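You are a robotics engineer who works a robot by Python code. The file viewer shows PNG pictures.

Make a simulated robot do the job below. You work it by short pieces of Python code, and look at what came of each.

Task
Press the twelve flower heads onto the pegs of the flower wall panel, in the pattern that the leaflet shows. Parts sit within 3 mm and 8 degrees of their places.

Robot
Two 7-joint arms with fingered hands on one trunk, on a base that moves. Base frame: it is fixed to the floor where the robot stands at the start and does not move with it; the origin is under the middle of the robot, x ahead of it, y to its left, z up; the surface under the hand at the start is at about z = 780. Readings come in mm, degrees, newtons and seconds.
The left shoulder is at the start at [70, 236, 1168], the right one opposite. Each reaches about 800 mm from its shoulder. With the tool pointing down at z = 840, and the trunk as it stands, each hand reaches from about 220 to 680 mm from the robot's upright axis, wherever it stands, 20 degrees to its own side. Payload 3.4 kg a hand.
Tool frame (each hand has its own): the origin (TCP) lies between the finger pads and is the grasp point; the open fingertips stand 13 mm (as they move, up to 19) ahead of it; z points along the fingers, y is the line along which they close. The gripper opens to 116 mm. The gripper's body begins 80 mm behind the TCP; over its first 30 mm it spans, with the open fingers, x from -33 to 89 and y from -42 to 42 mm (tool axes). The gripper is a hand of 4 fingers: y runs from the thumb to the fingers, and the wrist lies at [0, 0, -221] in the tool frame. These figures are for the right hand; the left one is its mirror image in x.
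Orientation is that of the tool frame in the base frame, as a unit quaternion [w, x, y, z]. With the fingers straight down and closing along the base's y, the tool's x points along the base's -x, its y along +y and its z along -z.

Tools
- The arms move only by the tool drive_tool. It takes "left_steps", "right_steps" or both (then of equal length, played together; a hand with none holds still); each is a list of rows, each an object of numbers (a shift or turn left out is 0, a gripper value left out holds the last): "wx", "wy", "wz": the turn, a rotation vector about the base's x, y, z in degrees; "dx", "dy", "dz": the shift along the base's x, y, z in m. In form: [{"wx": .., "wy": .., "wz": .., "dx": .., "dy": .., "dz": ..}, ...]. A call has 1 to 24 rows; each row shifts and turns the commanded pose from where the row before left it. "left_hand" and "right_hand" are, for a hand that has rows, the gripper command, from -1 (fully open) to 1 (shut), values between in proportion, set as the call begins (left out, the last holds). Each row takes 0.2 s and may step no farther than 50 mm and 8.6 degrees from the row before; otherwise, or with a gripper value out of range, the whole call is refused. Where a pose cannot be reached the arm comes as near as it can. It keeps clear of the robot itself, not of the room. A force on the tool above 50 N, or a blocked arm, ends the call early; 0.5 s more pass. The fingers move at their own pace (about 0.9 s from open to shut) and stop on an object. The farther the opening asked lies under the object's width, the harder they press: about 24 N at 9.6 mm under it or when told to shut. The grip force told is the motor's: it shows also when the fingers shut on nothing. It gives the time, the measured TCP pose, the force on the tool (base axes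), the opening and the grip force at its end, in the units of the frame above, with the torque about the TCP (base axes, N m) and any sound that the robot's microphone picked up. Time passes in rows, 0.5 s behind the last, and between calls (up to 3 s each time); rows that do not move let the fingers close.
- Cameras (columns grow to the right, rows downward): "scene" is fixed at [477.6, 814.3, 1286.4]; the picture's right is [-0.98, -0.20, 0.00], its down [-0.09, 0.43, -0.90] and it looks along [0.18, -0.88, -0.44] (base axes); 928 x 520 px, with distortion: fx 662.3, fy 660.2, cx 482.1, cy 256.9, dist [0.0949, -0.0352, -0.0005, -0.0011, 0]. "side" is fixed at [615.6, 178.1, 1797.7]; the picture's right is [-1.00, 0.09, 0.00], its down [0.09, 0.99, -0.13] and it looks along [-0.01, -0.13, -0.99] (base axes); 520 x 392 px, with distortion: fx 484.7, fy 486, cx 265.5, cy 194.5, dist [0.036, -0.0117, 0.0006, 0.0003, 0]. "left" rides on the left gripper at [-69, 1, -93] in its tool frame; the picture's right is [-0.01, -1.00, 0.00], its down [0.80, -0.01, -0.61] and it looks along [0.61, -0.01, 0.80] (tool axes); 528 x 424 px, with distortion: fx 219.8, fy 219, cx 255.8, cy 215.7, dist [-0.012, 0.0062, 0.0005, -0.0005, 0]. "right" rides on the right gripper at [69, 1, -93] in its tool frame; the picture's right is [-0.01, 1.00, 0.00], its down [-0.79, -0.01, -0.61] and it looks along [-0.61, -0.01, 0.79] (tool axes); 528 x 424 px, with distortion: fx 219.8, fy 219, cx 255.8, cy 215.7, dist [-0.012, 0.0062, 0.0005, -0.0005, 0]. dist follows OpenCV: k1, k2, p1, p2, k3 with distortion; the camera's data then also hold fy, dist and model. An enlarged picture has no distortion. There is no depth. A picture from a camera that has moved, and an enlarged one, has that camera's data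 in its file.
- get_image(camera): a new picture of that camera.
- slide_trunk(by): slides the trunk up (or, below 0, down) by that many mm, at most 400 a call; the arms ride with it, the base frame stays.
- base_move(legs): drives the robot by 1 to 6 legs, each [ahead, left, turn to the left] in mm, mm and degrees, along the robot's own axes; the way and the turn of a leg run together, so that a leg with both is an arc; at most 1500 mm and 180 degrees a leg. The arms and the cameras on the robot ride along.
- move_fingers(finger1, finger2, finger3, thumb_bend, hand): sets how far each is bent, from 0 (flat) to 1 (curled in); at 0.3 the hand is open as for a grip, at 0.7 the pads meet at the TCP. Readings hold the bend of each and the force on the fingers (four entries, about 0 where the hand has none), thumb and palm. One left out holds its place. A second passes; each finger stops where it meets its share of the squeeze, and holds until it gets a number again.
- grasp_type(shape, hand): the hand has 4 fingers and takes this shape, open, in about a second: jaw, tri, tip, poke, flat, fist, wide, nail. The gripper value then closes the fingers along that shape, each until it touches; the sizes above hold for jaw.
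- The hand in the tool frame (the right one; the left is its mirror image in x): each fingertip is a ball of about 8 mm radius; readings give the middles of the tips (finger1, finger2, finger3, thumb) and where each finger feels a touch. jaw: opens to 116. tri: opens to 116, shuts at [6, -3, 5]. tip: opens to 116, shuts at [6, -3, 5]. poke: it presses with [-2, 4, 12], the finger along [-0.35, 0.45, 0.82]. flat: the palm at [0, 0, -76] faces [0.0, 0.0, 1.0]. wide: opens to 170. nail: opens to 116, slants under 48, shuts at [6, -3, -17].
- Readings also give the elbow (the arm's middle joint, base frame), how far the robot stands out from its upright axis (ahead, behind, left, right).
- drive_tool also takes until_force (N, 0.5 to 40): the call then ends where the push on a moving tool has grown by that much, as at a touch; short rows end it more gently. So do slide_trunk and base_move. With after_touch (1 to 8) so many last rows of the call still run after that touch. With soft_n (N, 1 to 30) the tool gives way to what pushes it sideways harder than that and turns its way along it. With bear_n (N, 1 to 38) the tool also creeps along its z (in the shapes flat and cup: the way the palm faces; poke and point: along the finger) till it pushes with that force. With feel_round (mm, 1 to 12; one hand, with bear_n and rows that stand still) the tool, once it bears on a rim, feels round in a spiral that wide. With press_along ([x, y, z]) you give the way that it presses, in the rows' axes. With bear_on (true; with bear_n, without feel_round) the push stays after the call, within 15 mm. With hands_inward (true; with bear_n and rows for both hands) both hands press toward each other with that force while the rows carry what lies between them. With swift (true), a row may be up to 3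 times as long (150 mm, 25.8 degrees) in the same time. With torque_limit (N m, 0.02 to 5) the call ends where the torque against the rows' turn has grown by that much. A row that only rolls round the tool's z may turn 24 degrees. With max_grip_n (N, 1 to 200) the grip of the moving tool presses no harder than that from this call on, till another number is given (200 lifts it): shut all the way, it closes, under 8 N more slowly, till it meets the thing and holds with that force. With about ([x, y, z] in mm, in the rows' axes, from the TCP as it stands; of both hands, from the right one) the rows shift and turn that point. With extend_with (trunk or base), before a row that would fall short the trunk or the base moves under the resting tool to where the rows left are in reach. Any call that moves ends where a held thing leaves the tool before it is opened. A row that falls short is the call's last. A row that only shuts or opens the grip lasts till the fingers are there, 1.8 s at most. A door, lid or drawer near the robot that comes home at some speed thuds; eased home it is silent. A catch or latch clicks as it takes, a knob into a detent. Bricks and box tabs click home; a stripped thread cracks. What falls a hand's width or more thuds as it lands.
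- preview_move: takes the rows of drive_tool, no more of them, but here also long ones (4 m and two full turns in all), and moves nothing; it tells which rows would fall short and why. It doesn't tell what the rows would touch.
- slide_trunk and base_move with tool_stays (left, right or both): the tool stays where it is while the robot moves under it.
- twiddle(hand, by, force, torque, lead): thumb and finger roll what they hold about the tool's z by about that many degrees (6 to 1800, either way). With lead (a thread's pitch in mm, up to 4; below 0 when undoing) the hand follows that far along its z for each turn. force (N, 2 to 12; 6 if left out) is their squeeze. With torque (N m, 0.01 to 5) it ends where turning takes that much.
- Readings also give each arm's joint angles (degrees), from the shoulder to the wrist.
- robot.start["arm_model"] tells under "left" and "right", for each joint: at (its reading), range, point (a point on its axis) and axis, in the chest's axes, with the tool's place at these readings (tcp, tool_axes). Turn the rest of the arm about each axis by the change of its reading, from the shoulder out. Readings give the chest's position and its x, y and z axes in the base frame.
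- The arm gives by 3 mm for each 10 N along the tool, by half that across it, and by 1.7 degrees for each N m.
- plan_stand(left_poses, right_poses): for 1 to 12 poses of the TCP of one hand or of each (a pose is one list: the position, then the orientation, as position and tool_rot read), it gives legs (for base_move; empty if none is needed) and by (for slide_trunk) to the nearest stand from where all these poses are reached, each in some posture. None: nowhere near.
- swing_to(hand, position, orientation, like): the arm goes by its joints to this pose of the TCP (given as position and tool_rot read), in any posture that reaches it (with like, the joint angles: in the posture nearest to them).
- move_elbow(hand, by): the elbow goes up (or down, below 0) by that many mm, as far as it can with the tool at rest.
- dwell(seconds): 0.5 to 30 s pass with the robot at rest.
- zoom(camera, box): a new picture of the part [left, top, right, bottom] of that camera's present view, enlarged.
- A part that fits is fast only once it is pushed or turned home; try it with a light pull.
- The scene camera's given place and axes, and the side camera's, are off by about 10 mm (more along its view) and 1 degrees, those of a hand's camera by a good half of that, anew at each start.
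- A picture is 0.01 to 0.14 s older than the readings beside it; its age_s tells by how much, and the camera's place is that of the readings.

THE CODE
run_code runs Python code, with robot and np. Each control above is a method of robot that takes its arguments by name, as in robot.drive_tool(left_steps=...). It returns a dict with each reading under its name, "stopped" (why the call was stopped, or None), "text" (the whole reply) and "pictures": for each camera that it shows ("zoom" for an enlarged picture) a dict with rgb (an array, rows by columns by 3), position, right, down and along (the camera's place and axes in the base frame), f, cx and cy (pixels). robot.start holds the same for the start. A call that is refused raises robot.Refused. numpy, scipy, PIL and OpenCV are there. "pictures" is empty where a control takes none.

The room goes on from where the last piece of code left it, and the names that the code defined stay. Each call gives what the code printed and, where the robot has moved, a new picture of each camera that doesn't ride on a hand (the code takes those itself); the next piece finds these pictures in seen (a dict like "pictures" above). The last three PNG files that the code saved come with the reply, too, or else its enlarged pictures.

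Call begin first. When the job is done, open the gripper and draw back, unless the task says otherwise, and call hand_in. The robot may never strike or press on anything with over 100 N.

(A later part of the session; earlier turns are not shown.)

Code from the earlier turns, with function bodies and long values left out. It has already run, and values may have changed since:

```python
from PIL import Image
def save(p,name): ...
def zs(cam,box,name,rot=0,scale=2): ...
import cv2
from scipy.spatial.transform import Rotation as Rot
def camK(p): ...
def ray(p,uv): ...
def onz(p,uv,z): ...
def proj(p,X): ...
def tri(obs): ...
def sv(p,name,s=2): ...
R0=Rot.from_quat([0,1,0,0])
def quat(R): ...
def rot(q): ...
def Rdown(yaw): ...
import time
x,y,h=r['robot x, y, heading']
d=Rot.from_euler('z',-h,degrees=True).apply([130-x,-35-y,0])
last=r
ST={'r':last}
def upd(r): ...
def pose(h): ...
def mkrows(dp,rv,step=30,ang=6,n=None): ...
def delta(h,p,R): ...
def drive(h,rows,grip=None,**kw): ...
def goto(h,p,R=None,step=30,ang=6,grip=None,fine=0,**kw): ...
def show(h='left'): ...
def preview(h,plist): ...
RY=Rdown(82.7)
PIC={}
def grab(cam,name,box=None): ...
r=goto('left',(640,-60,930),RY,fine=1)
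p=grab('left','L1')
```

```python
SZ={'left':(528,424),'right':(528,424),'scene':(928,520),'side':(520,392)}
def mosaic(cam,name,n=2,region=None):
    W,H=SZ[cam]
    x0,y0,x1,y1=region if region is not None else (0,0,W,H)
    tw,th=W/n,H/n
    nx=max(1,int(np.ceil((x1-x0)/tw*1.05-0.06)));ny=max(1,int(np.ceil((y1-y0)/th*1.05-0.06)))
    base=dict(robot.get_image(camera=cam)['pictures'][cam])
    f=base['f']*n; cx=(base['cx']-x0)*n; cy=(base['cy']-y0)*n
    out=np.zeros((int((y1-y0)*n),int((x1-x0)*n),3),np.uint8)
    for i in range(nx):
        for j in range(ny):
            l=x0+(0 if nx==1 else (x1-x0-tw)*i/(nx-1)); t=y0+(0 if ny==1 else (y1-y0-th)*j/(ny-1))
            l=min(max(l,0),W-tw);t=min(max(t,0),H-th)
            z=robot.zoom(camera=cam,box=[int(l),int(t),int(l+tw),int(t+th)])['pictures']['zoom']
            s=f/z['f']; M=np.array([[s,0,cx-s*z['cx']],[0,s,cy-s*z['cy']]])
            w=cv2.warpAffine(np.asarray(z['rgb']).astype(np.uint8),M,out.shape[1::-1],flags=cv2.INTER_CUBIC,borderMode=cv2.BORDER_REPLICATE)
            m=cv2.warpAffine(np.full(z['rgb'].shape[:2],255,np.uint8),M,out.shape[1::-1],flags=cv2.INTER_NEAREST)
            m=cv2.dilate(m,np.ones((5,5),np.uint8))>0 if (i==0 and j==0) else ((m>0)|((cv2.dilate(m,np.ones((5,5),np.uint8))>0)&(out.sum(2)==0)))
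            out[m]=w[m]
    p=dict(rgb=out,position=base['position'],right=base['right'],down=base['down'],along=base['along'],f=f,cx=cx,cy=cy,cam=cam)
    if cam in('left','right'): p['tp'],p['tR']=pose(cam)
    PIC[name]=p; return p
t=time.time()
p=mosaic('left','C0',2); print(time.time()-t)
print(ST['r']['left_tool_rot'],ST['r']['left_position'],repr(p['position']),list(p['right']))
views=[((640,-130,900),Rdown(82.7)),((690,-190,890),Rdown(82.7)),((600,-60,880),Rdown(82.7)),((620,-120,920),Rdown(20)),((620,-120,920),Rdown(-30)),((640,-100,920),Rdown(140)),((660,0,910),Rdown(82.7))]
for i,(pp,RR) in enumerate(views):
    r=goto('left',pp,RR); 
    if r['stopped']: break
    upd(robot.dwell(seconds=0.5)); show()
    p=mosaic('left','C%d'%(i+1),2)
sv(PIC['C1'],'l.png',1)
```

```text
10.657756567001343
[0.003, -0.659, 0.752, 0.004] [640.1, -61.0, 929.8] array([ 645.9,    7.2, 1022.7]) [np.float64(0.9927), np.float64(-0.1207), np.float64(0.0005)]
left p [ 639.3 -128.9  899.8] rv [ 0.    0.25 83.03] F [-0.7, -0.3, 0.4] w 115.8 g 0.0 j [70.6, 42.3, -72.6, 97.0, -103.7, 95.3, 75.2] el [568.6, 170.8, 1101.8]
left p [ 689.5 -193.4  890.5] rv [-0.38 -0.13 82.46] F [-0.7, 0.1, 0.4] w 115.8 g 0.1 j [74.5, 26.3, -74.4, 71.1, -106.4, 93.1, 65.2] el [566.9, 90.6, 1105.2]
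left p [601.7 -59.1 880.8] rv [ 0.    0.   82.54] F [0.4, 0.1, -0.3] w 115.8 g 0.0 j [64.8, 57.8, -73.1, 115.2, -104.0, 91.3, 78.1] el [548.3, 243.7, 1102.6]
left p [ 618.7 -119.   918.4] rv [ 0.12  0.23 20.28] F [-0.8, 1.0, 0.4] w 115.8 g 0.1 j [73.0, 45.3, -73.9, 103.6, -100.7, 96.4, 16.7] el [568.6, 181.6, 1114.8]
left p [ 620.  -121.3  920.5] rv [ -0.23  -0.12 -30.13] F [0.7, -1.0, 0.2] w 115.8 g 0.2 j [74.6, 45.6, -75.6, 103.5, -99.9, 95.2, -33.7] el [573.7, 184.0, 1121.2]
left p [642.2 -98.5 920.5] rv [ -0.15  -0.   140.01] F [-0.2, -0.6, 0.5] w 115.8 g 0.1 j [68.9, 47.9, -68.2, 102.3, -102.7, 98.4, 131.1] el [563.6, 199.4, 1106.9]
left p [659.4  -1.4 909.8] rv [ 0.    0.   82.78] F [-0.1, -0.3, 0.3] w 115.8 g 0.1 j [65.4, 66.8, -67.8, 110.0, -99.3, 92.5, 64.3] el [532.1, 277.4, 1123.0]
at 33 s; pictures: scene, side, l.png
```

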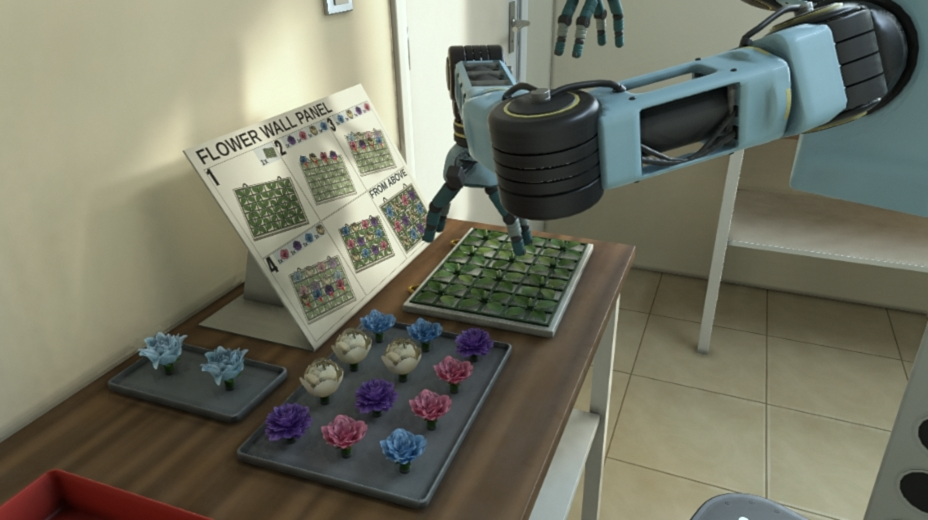

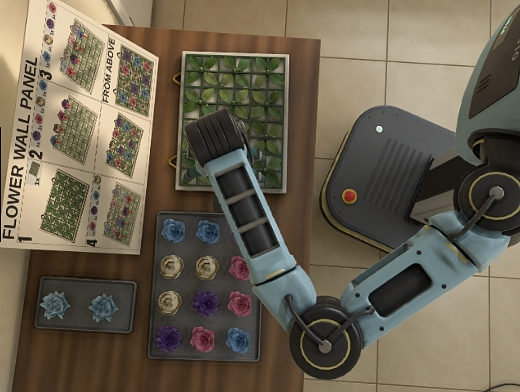

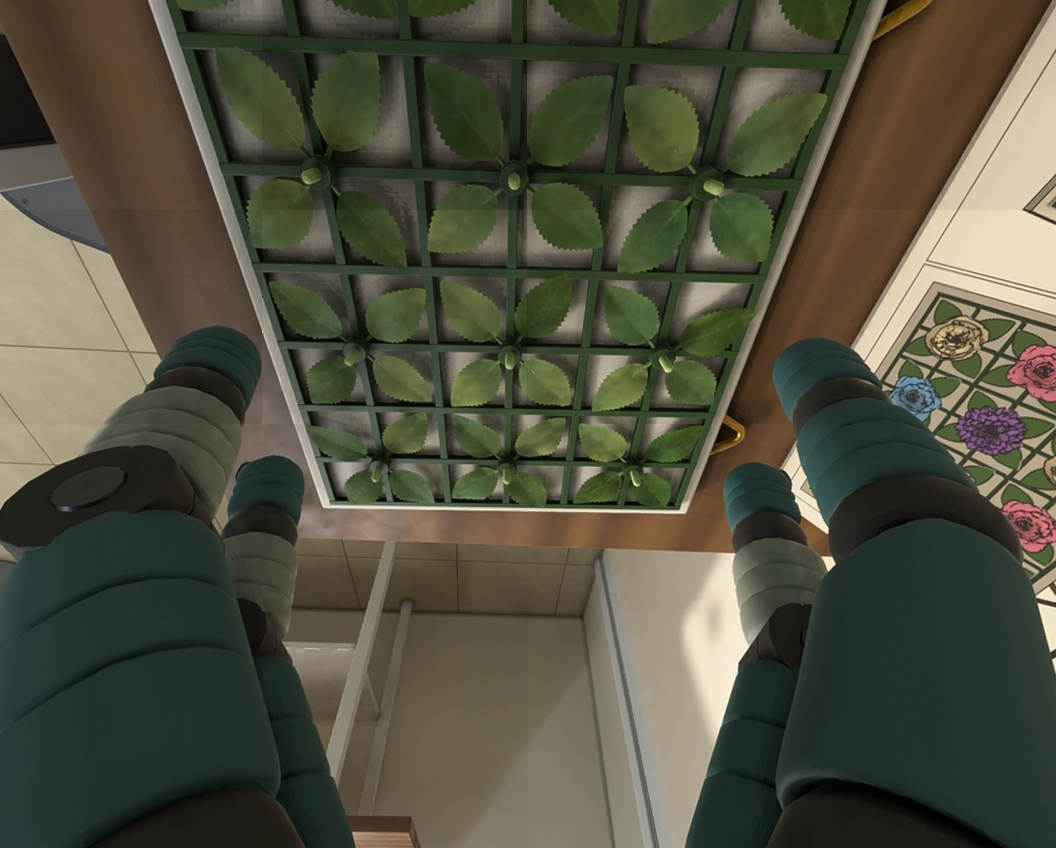

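```python
def rectmap(p,z,xr,yr,s):
    xs=np.arange(xr[1],xr[0],-1/s); ys=np.arange(yr[1],yr[0],-1/s)
    Y,X=np.meshgrid(ys,xs)
    K,d,R,c=camK(p)
    P=np.stack([X,Y,np.full_like(X,z)],-1)-c
    Q=P@R.T
    u=K[0,0]*Q[...,0]/Q[...,2]+K[0,2]; v=K[1,1]*Q[...,1]/Q[...,2]+K[1,2]
    u[Q[...,2]<=0]=-1
    return u.astype(np.float32),v.astype(np.float32)
def rect(p,z,xr,yr,s):
    u,v=rectmap(p,z,xr,yr,s)
    return cv2.remap(np.asarray(p['rgb']).astype(np.uint8),u,v,cv2.INTER_CUBIC)
XR=(490,790);YR=(-290,70)
ims=[rect(PIC['C%d'%i],800,XR,YR,1) for i in range(8)]
Image.fromarray(np.vstack([np.hstack(ims[:4]),np.hstack(ims[4:])])).save('m.png')
```

```text
at 33 s; pictures: m.png
```

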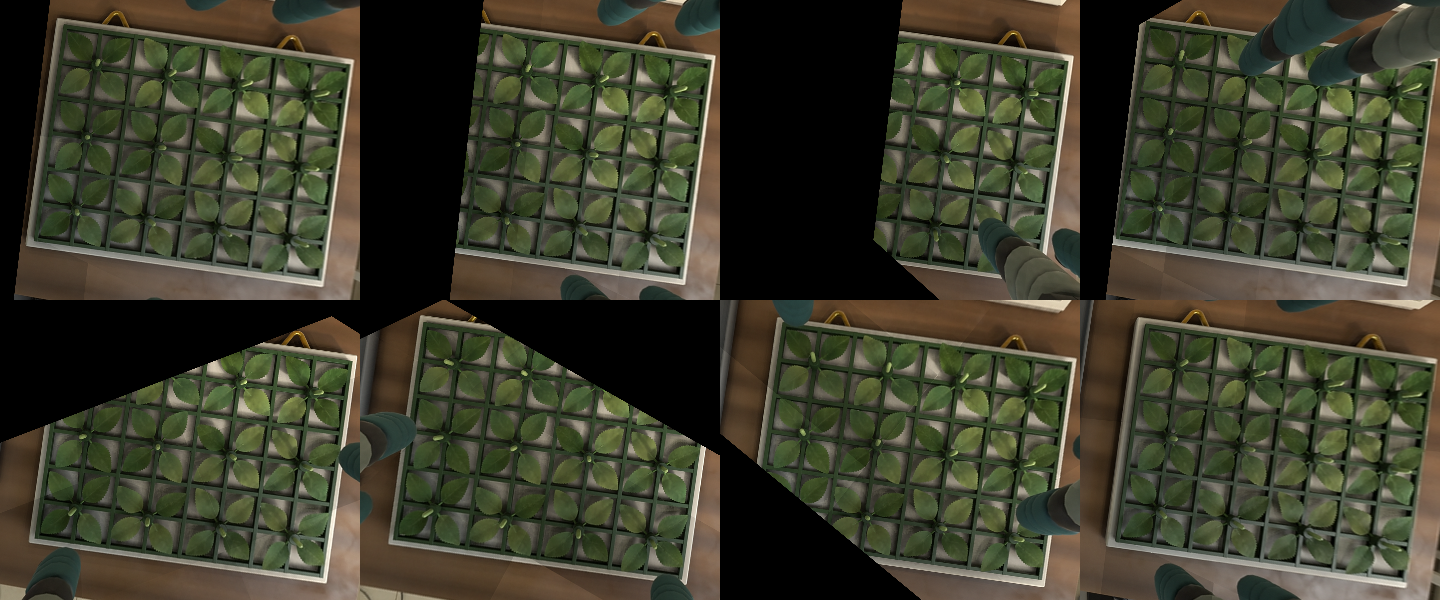

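```python
from scipy.optimize import least_squares
from scipy.sparse import lil_matrix
sift=cv2.SIFT_create(nfeatures=6000,contrastThreshold=0.01)
clahe=cv2.createCLAHE(2.0,(8,8))
def feats(p,z,xr,yr,s=3,mask=None):
    u,v=rectmap(p,z,xr,yr,s)
    im=cv2.remap(np.asarray(p['rgb']).astype(np.uint8),u,v,cv2.INTER_CUBIC)
    H,W=p['rgb'].shape[:2]
    m=((u>8)&(u<W-8)&(v>8)&(v<H-8))
    if mask is not None: m&=cv2.remap(mask,u,v,cv2.INTER_NEAREST)>0
    g=clahe.apply(cv2.cvtColor(im,cv2.COLOR_RGB2GRAY))
    kp=sift.detect(g,m.astype(np.uint8)*255)
    seen_=set();k2=[]
    for k in kp:
        key=(round(k.pt[0],1),round(k.pt[1],1))
        if key in seen_ or k.size>25: continue
        seen_.add(key);k.angle=0;k2.append(k)
    kp,de=sift.compute(g,k2)
    xy=np.array([k.pt for k in kp],np.float32)-0.25
    uv=np.stack([cv2.remap(u,xy[None,:,0],xy[None,:,1],cv2.INTER_LINEAR)[0],cv2.remap(v,xy[None,:,0],xy[None,:,1],cv2.INTER_LINEAR)[0]],1)
    return xy/s,uv,de
maskL=np.full((848,1056),255,np.uint8)
cv2.fillPoly(maskL,[np.array([(0,470),(140,340),(230,310),(280,350),(315,470),(360,848),(0,848)]),np.array([(1056,560),(900,370),(820,320),(760,350),(712,470),(680,848),(1056,848)])],0)
def tracks_from(F,gate=12):
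    par={}
    def find(a):
        while par.setdefault(a,a)!=a: a=par[a]
        return a
    names=list(F)
    for i,a in enumerate(names):
        for b in names[i+1:]:
            xa,ua,da=F[a];xb,ub,db=F[b]
            D=np.sqrt(np.maximum(0,(da**2).sum(1)[:,None]+(db**2).sum(1)[None]-2*da@db.T))
            G=np.linalg.norm(xa[:,None]-xb[None],axis=2); D[G>gate]=1e4
            j=D.argmin(1);ds=np.sort(D,1)[:,:2];back=D.argmin(0)
            ok=(ds[:,0]<0.65*ds[:,1])&(ds[:,0]<200)&(back[j]==np.arange(len(j)))
            for k in np.where(ok)[0]: par[find((a,k))]=find((b,j[k]))
    T={}
    for n in list(par): T.setdefault(find(n),[]).append(n)
    out=[]
    for t in T.values():
        if len(t)>=3 and len(set(a for a,_ in t))==len(t): out.append([(a,F[a][1][k]) for a,k in t])
    return out
F={'C%d'%i:feats(PIC['C%d'%i],800,XR,YR,3,maskL) for i in range(8)}
TR=tracks_from(F); print(len(TR),np.bincount([len(t) for t in TR]))
def orth(R):
    U,_,Vt=np.linalg.svd(R);return U@Vt
def corrected(p,he,dv=None):
    q=dict(p);R=orth(np.array([p['right'],p['down'],p['along']],float));c=np.array(p['position'],float)
    c=c+R.T@he[3:6]; R=Rot.from_rotvec(he[:3],degrees=True).as_matrix()@R
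    if dv is not None:
        c=c+dv[3:6]; R=R@Rot.from_rotvec(dv[:3],degrees=True).as_matrix().T
    q['position']=c;q['right'],q['down'],q['along']=R; return q
def BA(TR,names,he0,sp=0.4,sr=0.12,verbose=True):
    cams=sorted(set(PIC[n]['cam'] for n in names)); ni={n:i for i,n in enumerate(names)}
    oi=np.array([ni[a] for t in TR for a,_ in t]);pi=np.array([k for k,t in enumerate(TR) for _ in t]);uv=np.array([u for t in TR for _,u in t],float)
    fs=np.array([[PIC[n]['f'],PIC[n]['cx'],PIC[n]['cy']] for n in names])[oi]
    dirs=np.concatenate([(uv-fs[:,1:])/fs[:,:1],np.ones((len(uv),1))],1)
    W=np.ones(len(uv))
    def core(x):
        HE={c:x[6*i:6*i+6] for i,c in enumerate(cams)};dv=x[6*len(cams):].reshape(-1,6)
        Q=[corrected(PIC[n],HE[PIC[n]['cam']],dv[i]) for i,n in enumerate(names)]
        Rs=np.array([[q['right'],q['down'],q['along']] for q in Q])[oi];cs=np.array([q['position'] for q in Q])[oi]
        v=np.einsum('nji,nj->ni',Rs,dirs);v/=np.linalg.norm(v,axis=1)[:,None]
        M=(np.eye(3)[None]-v[:,:,None]*v[:,None,:])*W[:,None,None]
        A=np.zeros((len(TR),3,3));b=np.zeros((len(TR),3));np.add.at(A,pi,M);np.add.at(b,pi,np.einsum('nij,nj->ni',M,cs))
        X=np.linalg.solve(A+1e-9*np.eye(3),b[...,None])[...,0]
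        Y=np.einsum('nij,nj->ni',Rs,X[pi]-cs)
        e=Y[:,:2]/Y[:,2:]*fs[:,:1]+fs[:,1:]-uv
        return e,X,HE,dv
    def res(x):
        e,X,HE,dv=core(x)
        return np.concatenate([(e*np.sqrt(W)[:,None]).ravel()/0.8,(dv/np.array([sr]*3+[sp]*3)).ravel()]+[HE[c]/np.array([1,1,1,8,8,8.]) for c in cams])
    x=np.concatenate([he0.get(c,np.zeros(6)) for c in cams]+[np.zeros(6*len(names))])
    for sc in (4,2,1,0.6,0.6):
        e=core(x)[0];W[:]=1/(1+(np.linalg.norm(e,axis=1)/sc)**2)**2+1e-6
        x=least_squares(res,x,max_nfev=8).x
    e,X,HE,dv=core(x)
    if verbose:
        print('median px',np.median(np.linalg.norm(e,axis=1)),HE)
        for n,d in zip(names,dv): print(n,d,int(((oi==ni[n])&(W>0.3)).sum()))
    return HE,{n:dv[i] for i,n in enumerate(names)},X
HE,DV,X=BA(TR,list(F),{})
print(np.percentile(X[:,2],[5,25,50,75,95]))
```

```text
1697 [  0   0   0 826 396 235 135  84  21]
median px 0.19948892672606744 {'left': array([-0.05, -0.93,  0.93, -3.32,  0.25,  3.37])}
C0 [-0.12  0.   -0.03  1.18 -0.26  0.23] 924
C1 [ 0.03 -0.06 -0.07 -0.68 -0.4  -0.53] 809
C2 [-0.01  0.01  0.03  0.2   0.15  0.21] 356
C3 [ 0.05 -0.07  0.09 -0.32  0.53  0.33] 626
C4 [ 0.09  0.04 -0.08 -0.18  0.11  0.45] 729
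C5 [-0.01  0.    0.06  0.17 -0.1   0.11] 509
C6 [ 0.03  0.02  0.03  0.01  0.18 -0.34] 645
C7 [-0.    0.04 -0.02 -0.39 -0.21 -0.47] 605
[799.51 803.67 804.65 805.44 807.06]
at 33 s; pictures: none, as the robot has not moved
```

```python
CC={n:corrected(PIC[n],HE['left'],DV[n]) for n in DV}
from PIL import ImageDraw
def crop(p,X,half=20,s=5,marks=None):
    uv=proj(p,X)[0]
    M=np.array([[s,0,half*s-s*uv[0]],[0,s,half*s-s*uv[1]]])
    im=cv2.warpAffine(np.asarray(p['rgb']).astype(np.uint8),M,(int(2*half*s),int(2*half*s)),flags=cv2.INTER_CUBIC)
    im=np.clip(255*(im/255.)**0.75*1.2,0,255).astype(np.uint8)
    for Y in (marks if marks is not None else [X]):
        w=(proj(p,Y)[0]-uv)*s+half*s
        cv2.circle(im,(int(round(w[0]*16)),int(round(w[1]*16))),24,(255,0,0),-1,cv2.LINE_AA,4)
    return im
for z in (815,820,825):
    print(z,[onz(CC['C1'],u,z)[:2] for u in [(309,177),(514,183),(717,189),(349,361),(509,364),(669,368),(376,478),(507,481),(637,483)]])
def pegs(par):
    x,y,z,a,px=par
    ca,sa=np.cos(np.radians(a)),np.sin(np.radians(a))
    return {(i,j):np.array([x+ca*(1-i)*px-sa*(1.5-j)*px,y+sa*(1-i)*px+ca*(1.5-j)*px,z]) for i in range(3) for j in range(4)}
u=[(309,177),(514,183),(717,189),(349,361),(509,364),(669,368),(376,478),(507,481),(637,483)]
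ij=[(2,1),(1,1),(0,1),(2,2),(1,2),(0,2),(2,3),(1,3),(0,3)]
f=lambda x:np.concatenate([proj(CC['C1'],pegs(list(x)+[70])[k])[0]-w for k,w in zip(ij,u)])
s=least_squares(f,[640,-115,820,-7]);print(s.x,s.fun)
PG=pegs(list(s.x)+[70])
rows=[np.hstack([crop(CC['C%d'%i],PG[k],18,4) for i in range(8)]) for k in [(1,1),(1,2),(0,2),(2,1),(1,0)]]
Image.fromarray(np.vstack(rows)).save('m.png')
```

```text
815 [array([573.34, -78.94]), array([643.5, -87.2]), array([714.07, -95.52]), array([ 564.62, -149.59]), array([ 635.06, -157.59]), array([ 706.3, -166.2]), array([ 556.75, -220.3 ]), array([ 627.16, -229.09]), array([ 697.87, -237.17])]
820 [array([575.4 , -78.47]), array([643.53, -86.49]), array([712.07, -94.57]), array([ 566.93, -147.08]), array([ 635.34, -154.86]), array([ 704.53, -163.21]), array([ 559.28, -215.76]), array([ 627.67, -224.29]), array([ 696.33, -232.14])]
825 [array([577.45, -78.  ]), array([643.57, -85.78]), array([710.07, -93.63]), array([ 569.23, -144.58]), array([ 635.61, -152.12]), array([ 702.75, -160.23]), array([ 561.81, -211.21]), array([ 628.17, -219.5 ]), array([ 694.8 , -227.11])]
[ 639.59 -121.65  817.68   -6.66] [-0.84  0.34  0.41  0.18  0.54 -0.07  0.35  0.06  0.79  0.52 -0.66 -0.07 -0.44 -0.04 -0.16 -0.77 -0.15 -0.53]
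at 33 s; pictures: m.png
```

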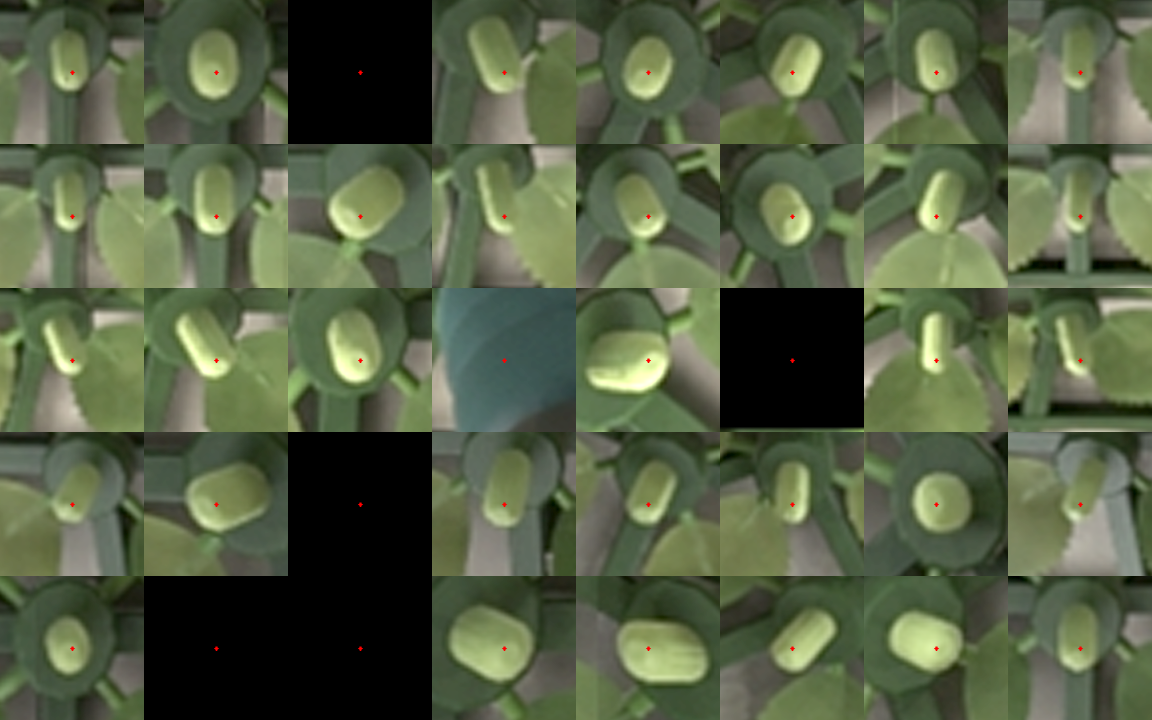

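```python
PEGPAR=[639.5,-121.6,817.7,-6.66,70];PG=pegs(PEGPAR)
RY=Rdown(90-6.66)
views=[((700,150,920),RY),((720,250,910),RY),((730,350,900),RY),((730,430,900),RY),((690,250,920),Rdown(140)),((720,200,930),Rdown(20))]
for i,(pp,RR) in enumerate(views):
    r=goto('left',pp,RR); 
    if r['stopped']: break
    upd(robot.dwell(seconds=0.5)); show()
    p=mosaic('left','T%d'%(i),2)
sv(PIC['T1'],'l.png',1);sv(PIC['T3'],'l2.png',1)
```

```text
left p [701.2 151.8 917.8] rv [ 0.38  0.   83.1 ] F [0.1, -0.4, -0.4] w 115.8 g 0.2 j [60.9, 88.7, -65.1, 105.6, -91.9, 86.2, 40.4] el [469.1, 351.0, 1161.2]
left p [717.4 250.1 913.4] rv [-0.13 -0.25 83.19] F [0.7, -0.5, 0.3] w 115.8 g 0.0 j [57.5, 97.9, -66.8, 96.6, -87.1, 80.3, 23.0] el [439.6, 369.0, 1184.9]
left p [730.9 348.3 899.6] rv [ 0.    0.13 83.51] F [0.9, 0.6, 0.3] w 115.8 g 0.0 j [54.8, 100.3, -69.4, 80.8, -81.7, 76.9, 4.7] el [431.0, 377.3, 1185.8]
left p [731.3 431.2 897.6] rv [ 0.    0.   83.51] F [0.0, -0.7, 0.6] w 115.8 g 0.0 j [53.3, 99.1, -70.8, 63.8, -77.3, 77.0, -11.8] el [434.3, 375.9, 1182.0]
left p [689.  248.  921.6] rv [ -0.15  -0.15 140.01] F [-0.5, -1.1, -0.5] w 115.8 g 0.1 j [50.0, 105.0, -61.1, 104.7, -83.3, 77.6, 81.9] el [416.6, 379.1, 1206.4]
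left p [722.  201.1 928.7] rv [ 0.12  0.   20.15] F [0.0, 0.0, -0.2] w 115.8 g 0.1 j [48.9, 92.4, -52.2, 98.7, -89.2, 86.4, -32.7] el [458.7, 363.1, 1173.5]
at 49 s; pictures: scene, side, l.png, l2.png
```

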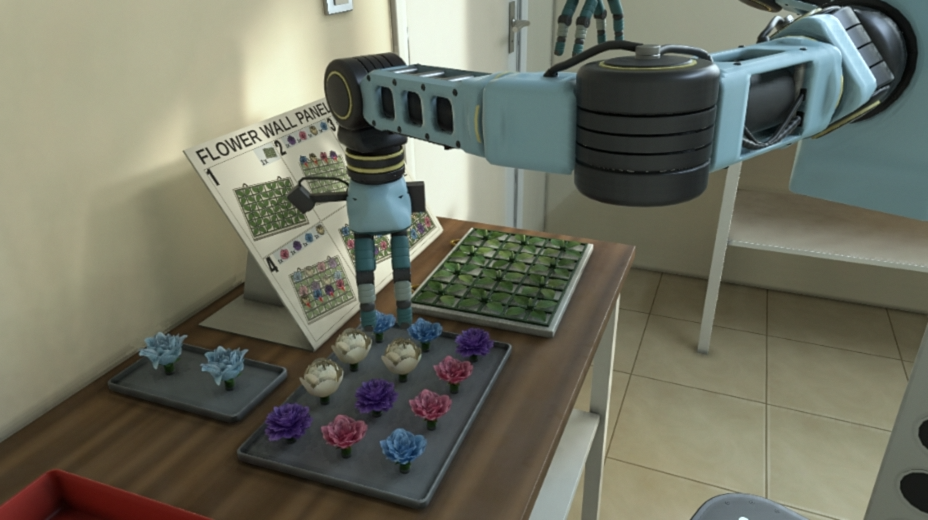

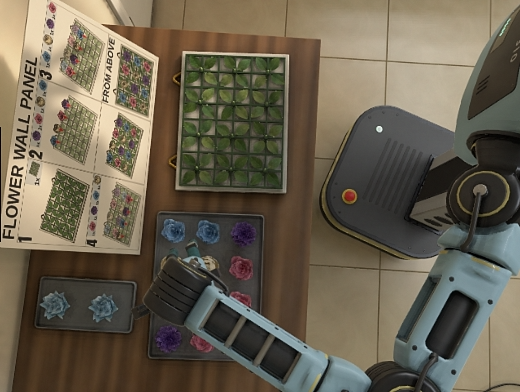

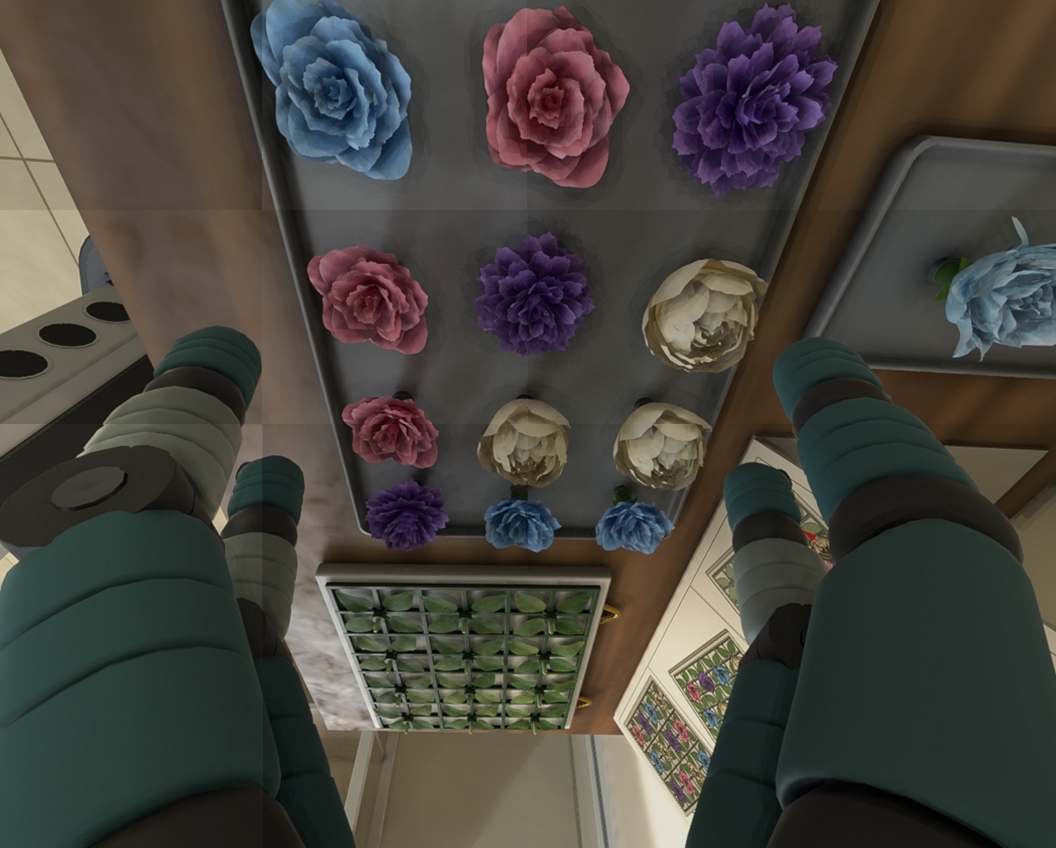

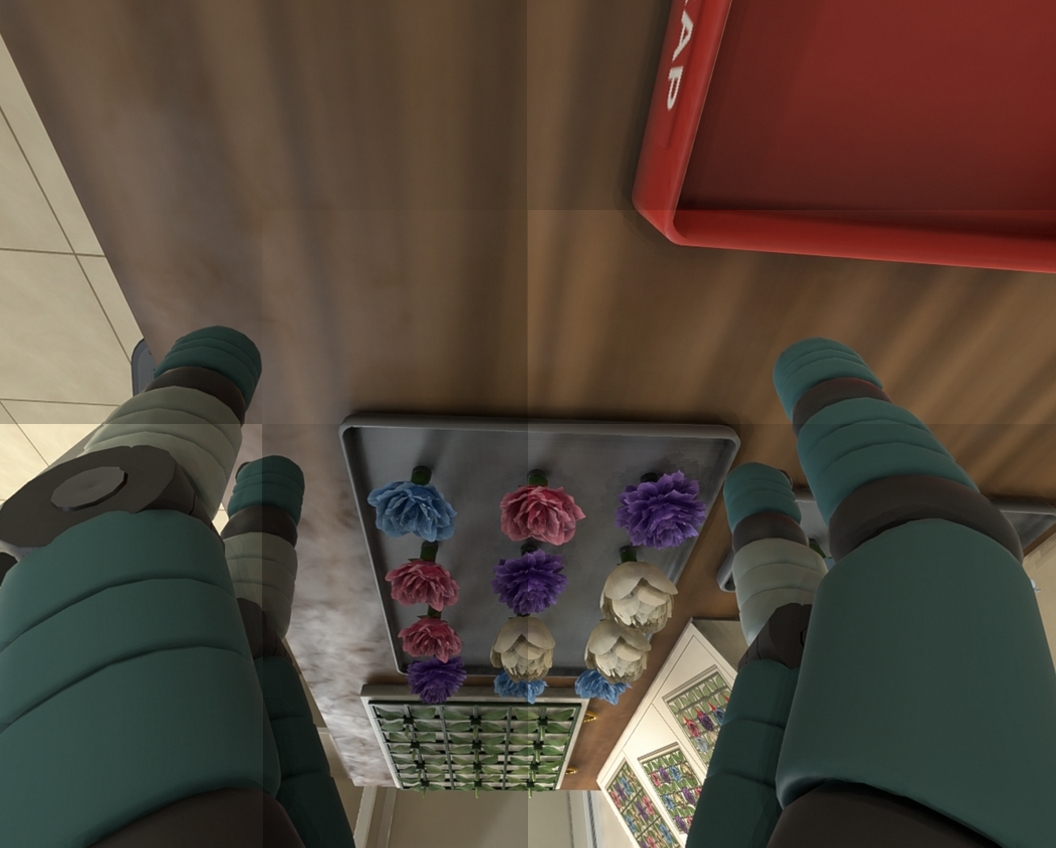

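```python
XT=(590,850);YT=(50,380)
FT={'T%d'%i:feats(PIC['T%d'%i],815,XT,YT,4,maskL) for i in range(6)}
def tracks2(F,gate,minlen):
    par={}
    def find(a):
        while par.setdefault(a,a)!=a: a=par[a]
        return a
    names=list(F)
    for i,a in enumerate(names):
        for b in names[i+1:]:
            xa,ua,da=F[a];xb,ub,db=F[b]
            D=np.sqrt(np.maximum(0,(da**2).sum(1)[:,None]+(db**2).sum(1)[None]-2*da@db.T))
            G=np.linalg.norm(xa[:,None]-xb[None],axis=2); D[G>gate]=1e4
            j=D.argmin(1);ds=np.sort(D,1)[:,:2];back=D.argmin(0)
            ok=(ds[:,0]<0.7*ds[:,1])&(ds[:,0]<230)&(back[j]==np.arange(len(j)))
            qa=corrected(PIC[a],HE[PIC[a]['cam']]);qb=corrected(PIC[b],HE[PIC[b]['cam']])
            for k in np.where(ok)[0]:
                X,e=tri([(qa,ua[k]),(qb,ub[j[k]])])
                if e[0]<1.0 and 770<X[2]<860: par[find((a,k))]=find((b,j[k]))
    T={}
    for n in list(par): T.setdefault(find(n),[]).append(n)
    return [[(a,F[a][1][k]) for a,k in t] for t in T.values() if len(t)>=minlen and len(set(a for a,_ in t))==len(t)]
TRT=tracks2(FT,20,2);print(len(TRT),np.bincount([len(t) for t in TRT]))
# link to panel through the tray views that see it
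F2=dict(F)
for n in ['T0','T1','T5']: F2[n]=feats(PIC[n],802,XR,YR,3,maskL)
TR2=tracks_from(F2)
HE2,DV2,X=BA(TR2+TRT,list(F)+list(FT),HE)
XTp=X[len(TR2):]
ims=[rect(corrected(PIC['T%d'%i],HE2['left'],DV2['T%d'%i]),815,XT,YT,1.5) for i in range(6)]
Image.fromarray(np.vstack([np.hstack(ims[:3]),np.hstack(ims[3:])])).save('m.png')
```

```text
387 [  0   0 366  19   2]
median px 0.2035257510242627 {'left': array([ 0.  , -0.66,  0.55, -2.77, -0.17,  3.95])}
C0 [-0.11 -0.02 -0.01  1.41 -0.15  0.2 ] 903
C1 [ 0.04 -0.05 -0.05 -0.87 -0.42 -0.59] 809
C2 [-0.05  0.07  0.05 -0.27 -0.26  0.08] 373
C3 [ 0.07 -0.08  0.12 -0.11  0.9   0.21] 616
C4 [ 0.09  0.01 -0.06 -0.15  0.18  0.45] 731
C5 [-0.06 -0.04  0.07  0.2  -0.2   0.15] 511
C6 [ 0.01  0.07  0.05 -0.09  0.13 -0.35] 621
C7 [ 0.    0.01  0.01  0.29 -0.12 -0.6 ] 629
T0 [-0.02  0.03 -0.04 -0.08  0.05  0.26] 267
T1 [-0.06 -0.01 -0.01 -0.11  0.11  0.38] 224
T2 [ 0.08 -0.03  0.05  0.15  0.09 -0.21] 139
T3 [ 0.02 -0.02 -0.08 -0.33 -0.03 -0.1 ] 100
T4 [-0.04 -0.02  0.02  0.21 -0.16  0.09] 96
T5 [-0.04  0.09 -0.1  -0.26 -0.12  0.05] 108
at 49 s; pictures: m.png
```

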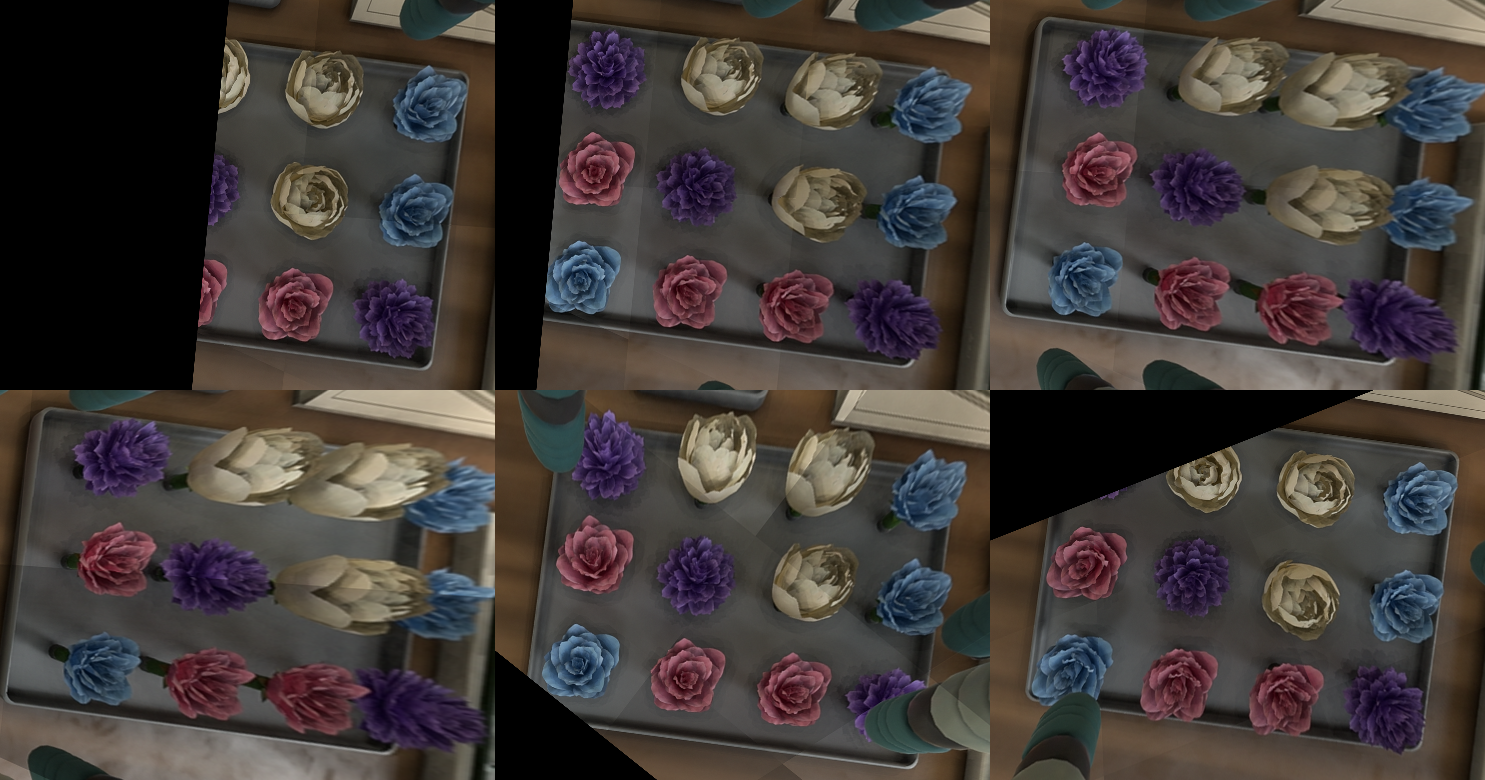

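```python
def Robs(yaw,tilt): return Rot.from_euler('z',yaw,degrees=True)*Rot.from_euler('y',-tilt,degrees=True)*R0
show('right')
print(preview('right',[((450,-330,950),Robs(10,15)),((430,-250,835),Robs(37,35))]))
print(preview('right',[((450,-330,950),Robs(10,15)),((440,-200,835),Robs(25,35))]))
```

```text
right p [ 544.4 -416.4 1103.4] rv [ -0.12   0.12 -30.38] F [-0.9, -0.1, -0.2] w 115.9 g 0.1 j [97.1, 17.9, -69.1, 62.4, -94.8, 113.5, 134.7] el [261.6, -457.8, 1207.7]
every row is in reach
right fingertips at the last pose, as now bent (base frame): [[378.0, -206.0, 822.0], [403.0, -187.0, 843.0], [483.0, -292.0, 843.0], [458.0, -311.0, 821.0]]
every row is in reach
right fingertips at the last pose, as now bent (base frame): [[399.0, -146.0, 822.0], [427.0, -133.0, 843.0], [483.0, -253.0, 843.0], [455.0, -266.0, 821.0]]
at 49 s; pictures: scene, side
```

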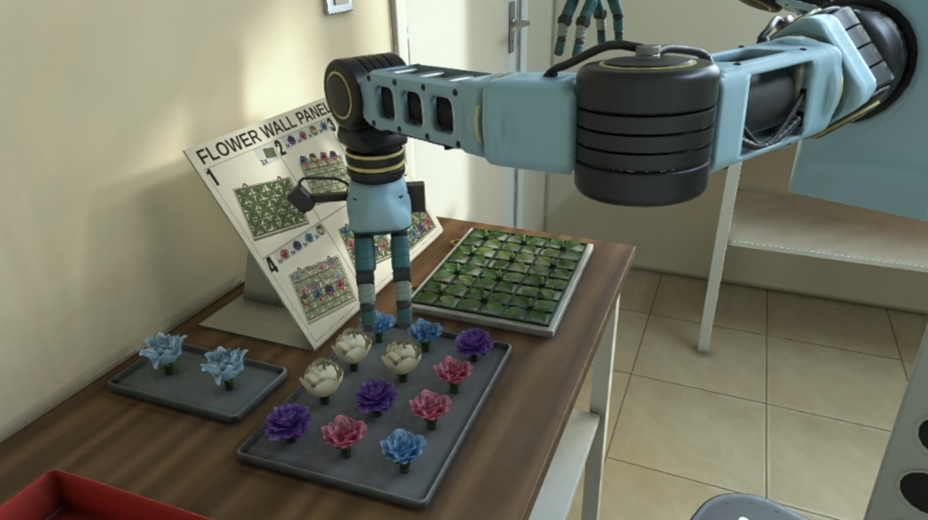

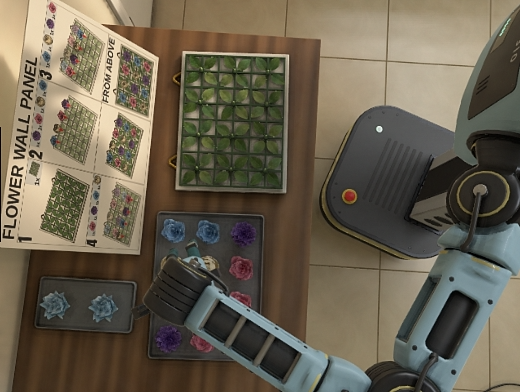

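```python
goto('right',(450,-330,950),Robs(10,15))
goto('right',(430,-215,830),Robs(28,35),step=20);upd(robot.dwell(seconds=0.5));show('right')
p=grab('right','R0');sv(p,'r.png')
goto('left',(700,200,930),RY);show()
```

```text
right p [ 429.3 -212.4  829.5] rv [  9.05 -34.45  27.51] F [0.4, -0.2, 0.5] w 115.9 g 0.1 j [57.5, 45.0, -92.6, 130.8, -143.7, 55.8, 125.4] el [132.8, -511.6, 1048.8]
left p [697.8 198.  930.7] rv [ 0.   -0.13 83.19] F [0.6, -0.8, 0.9] w 115.8 g 0.1 j [47.0, 97.2, -51.8, 104.9, -86.6, 84.2, 32.8] el [445.1, 369.7, 1181.0]
at 58 s; pictures: scene, side, r.png
```

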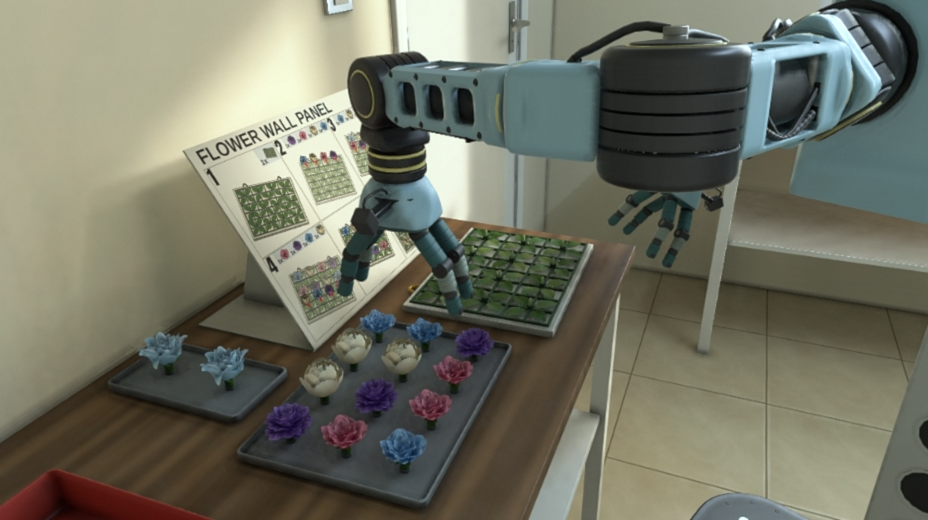

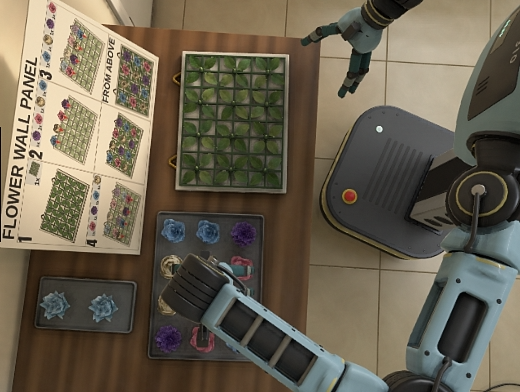

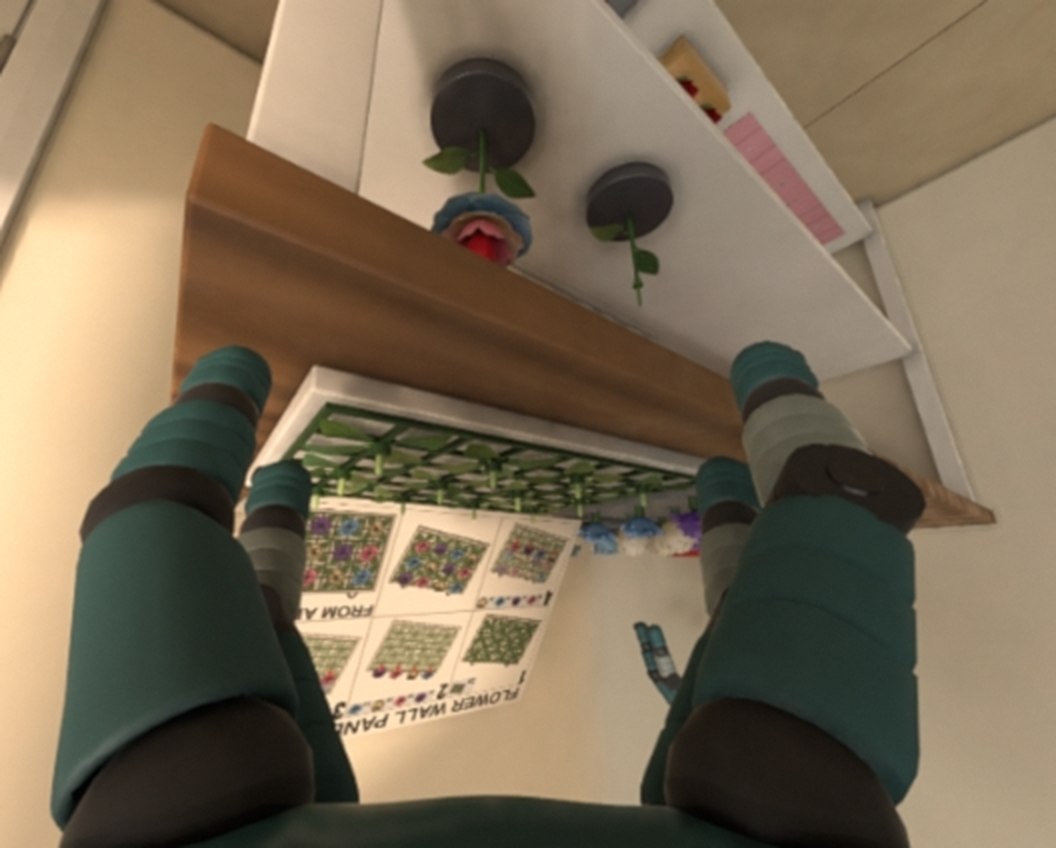

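```python
upd(robot.grasp_type(shape='wide',hand='right'));upd(robot.dwell(seconds=0.5));show('right')
p=mosaic('right','R1',6,(140,200,420,300))
im=p['rgb'][::-1,::-1]; Image.fromarray(im).save('r.png'); print(im.shape)
p=mosaic('scene','S1',5,(240,220,610,490)); sv(p,'s.png',1)
```

```text
right p [ 429.3 -212.4  829.5] rv [  8.94 -34.45  27.51] F [0.0, 0.5, 0.2] w 166.2 g 0.1 j [58.3, 45.1, -92.7, 131.3, -143.1, 56.1, 125.7] el [134.7, -509.9, 1047.8]
(600, 1680, 3)
at 60 s; pictures: scene, side, r.png, s.png
```

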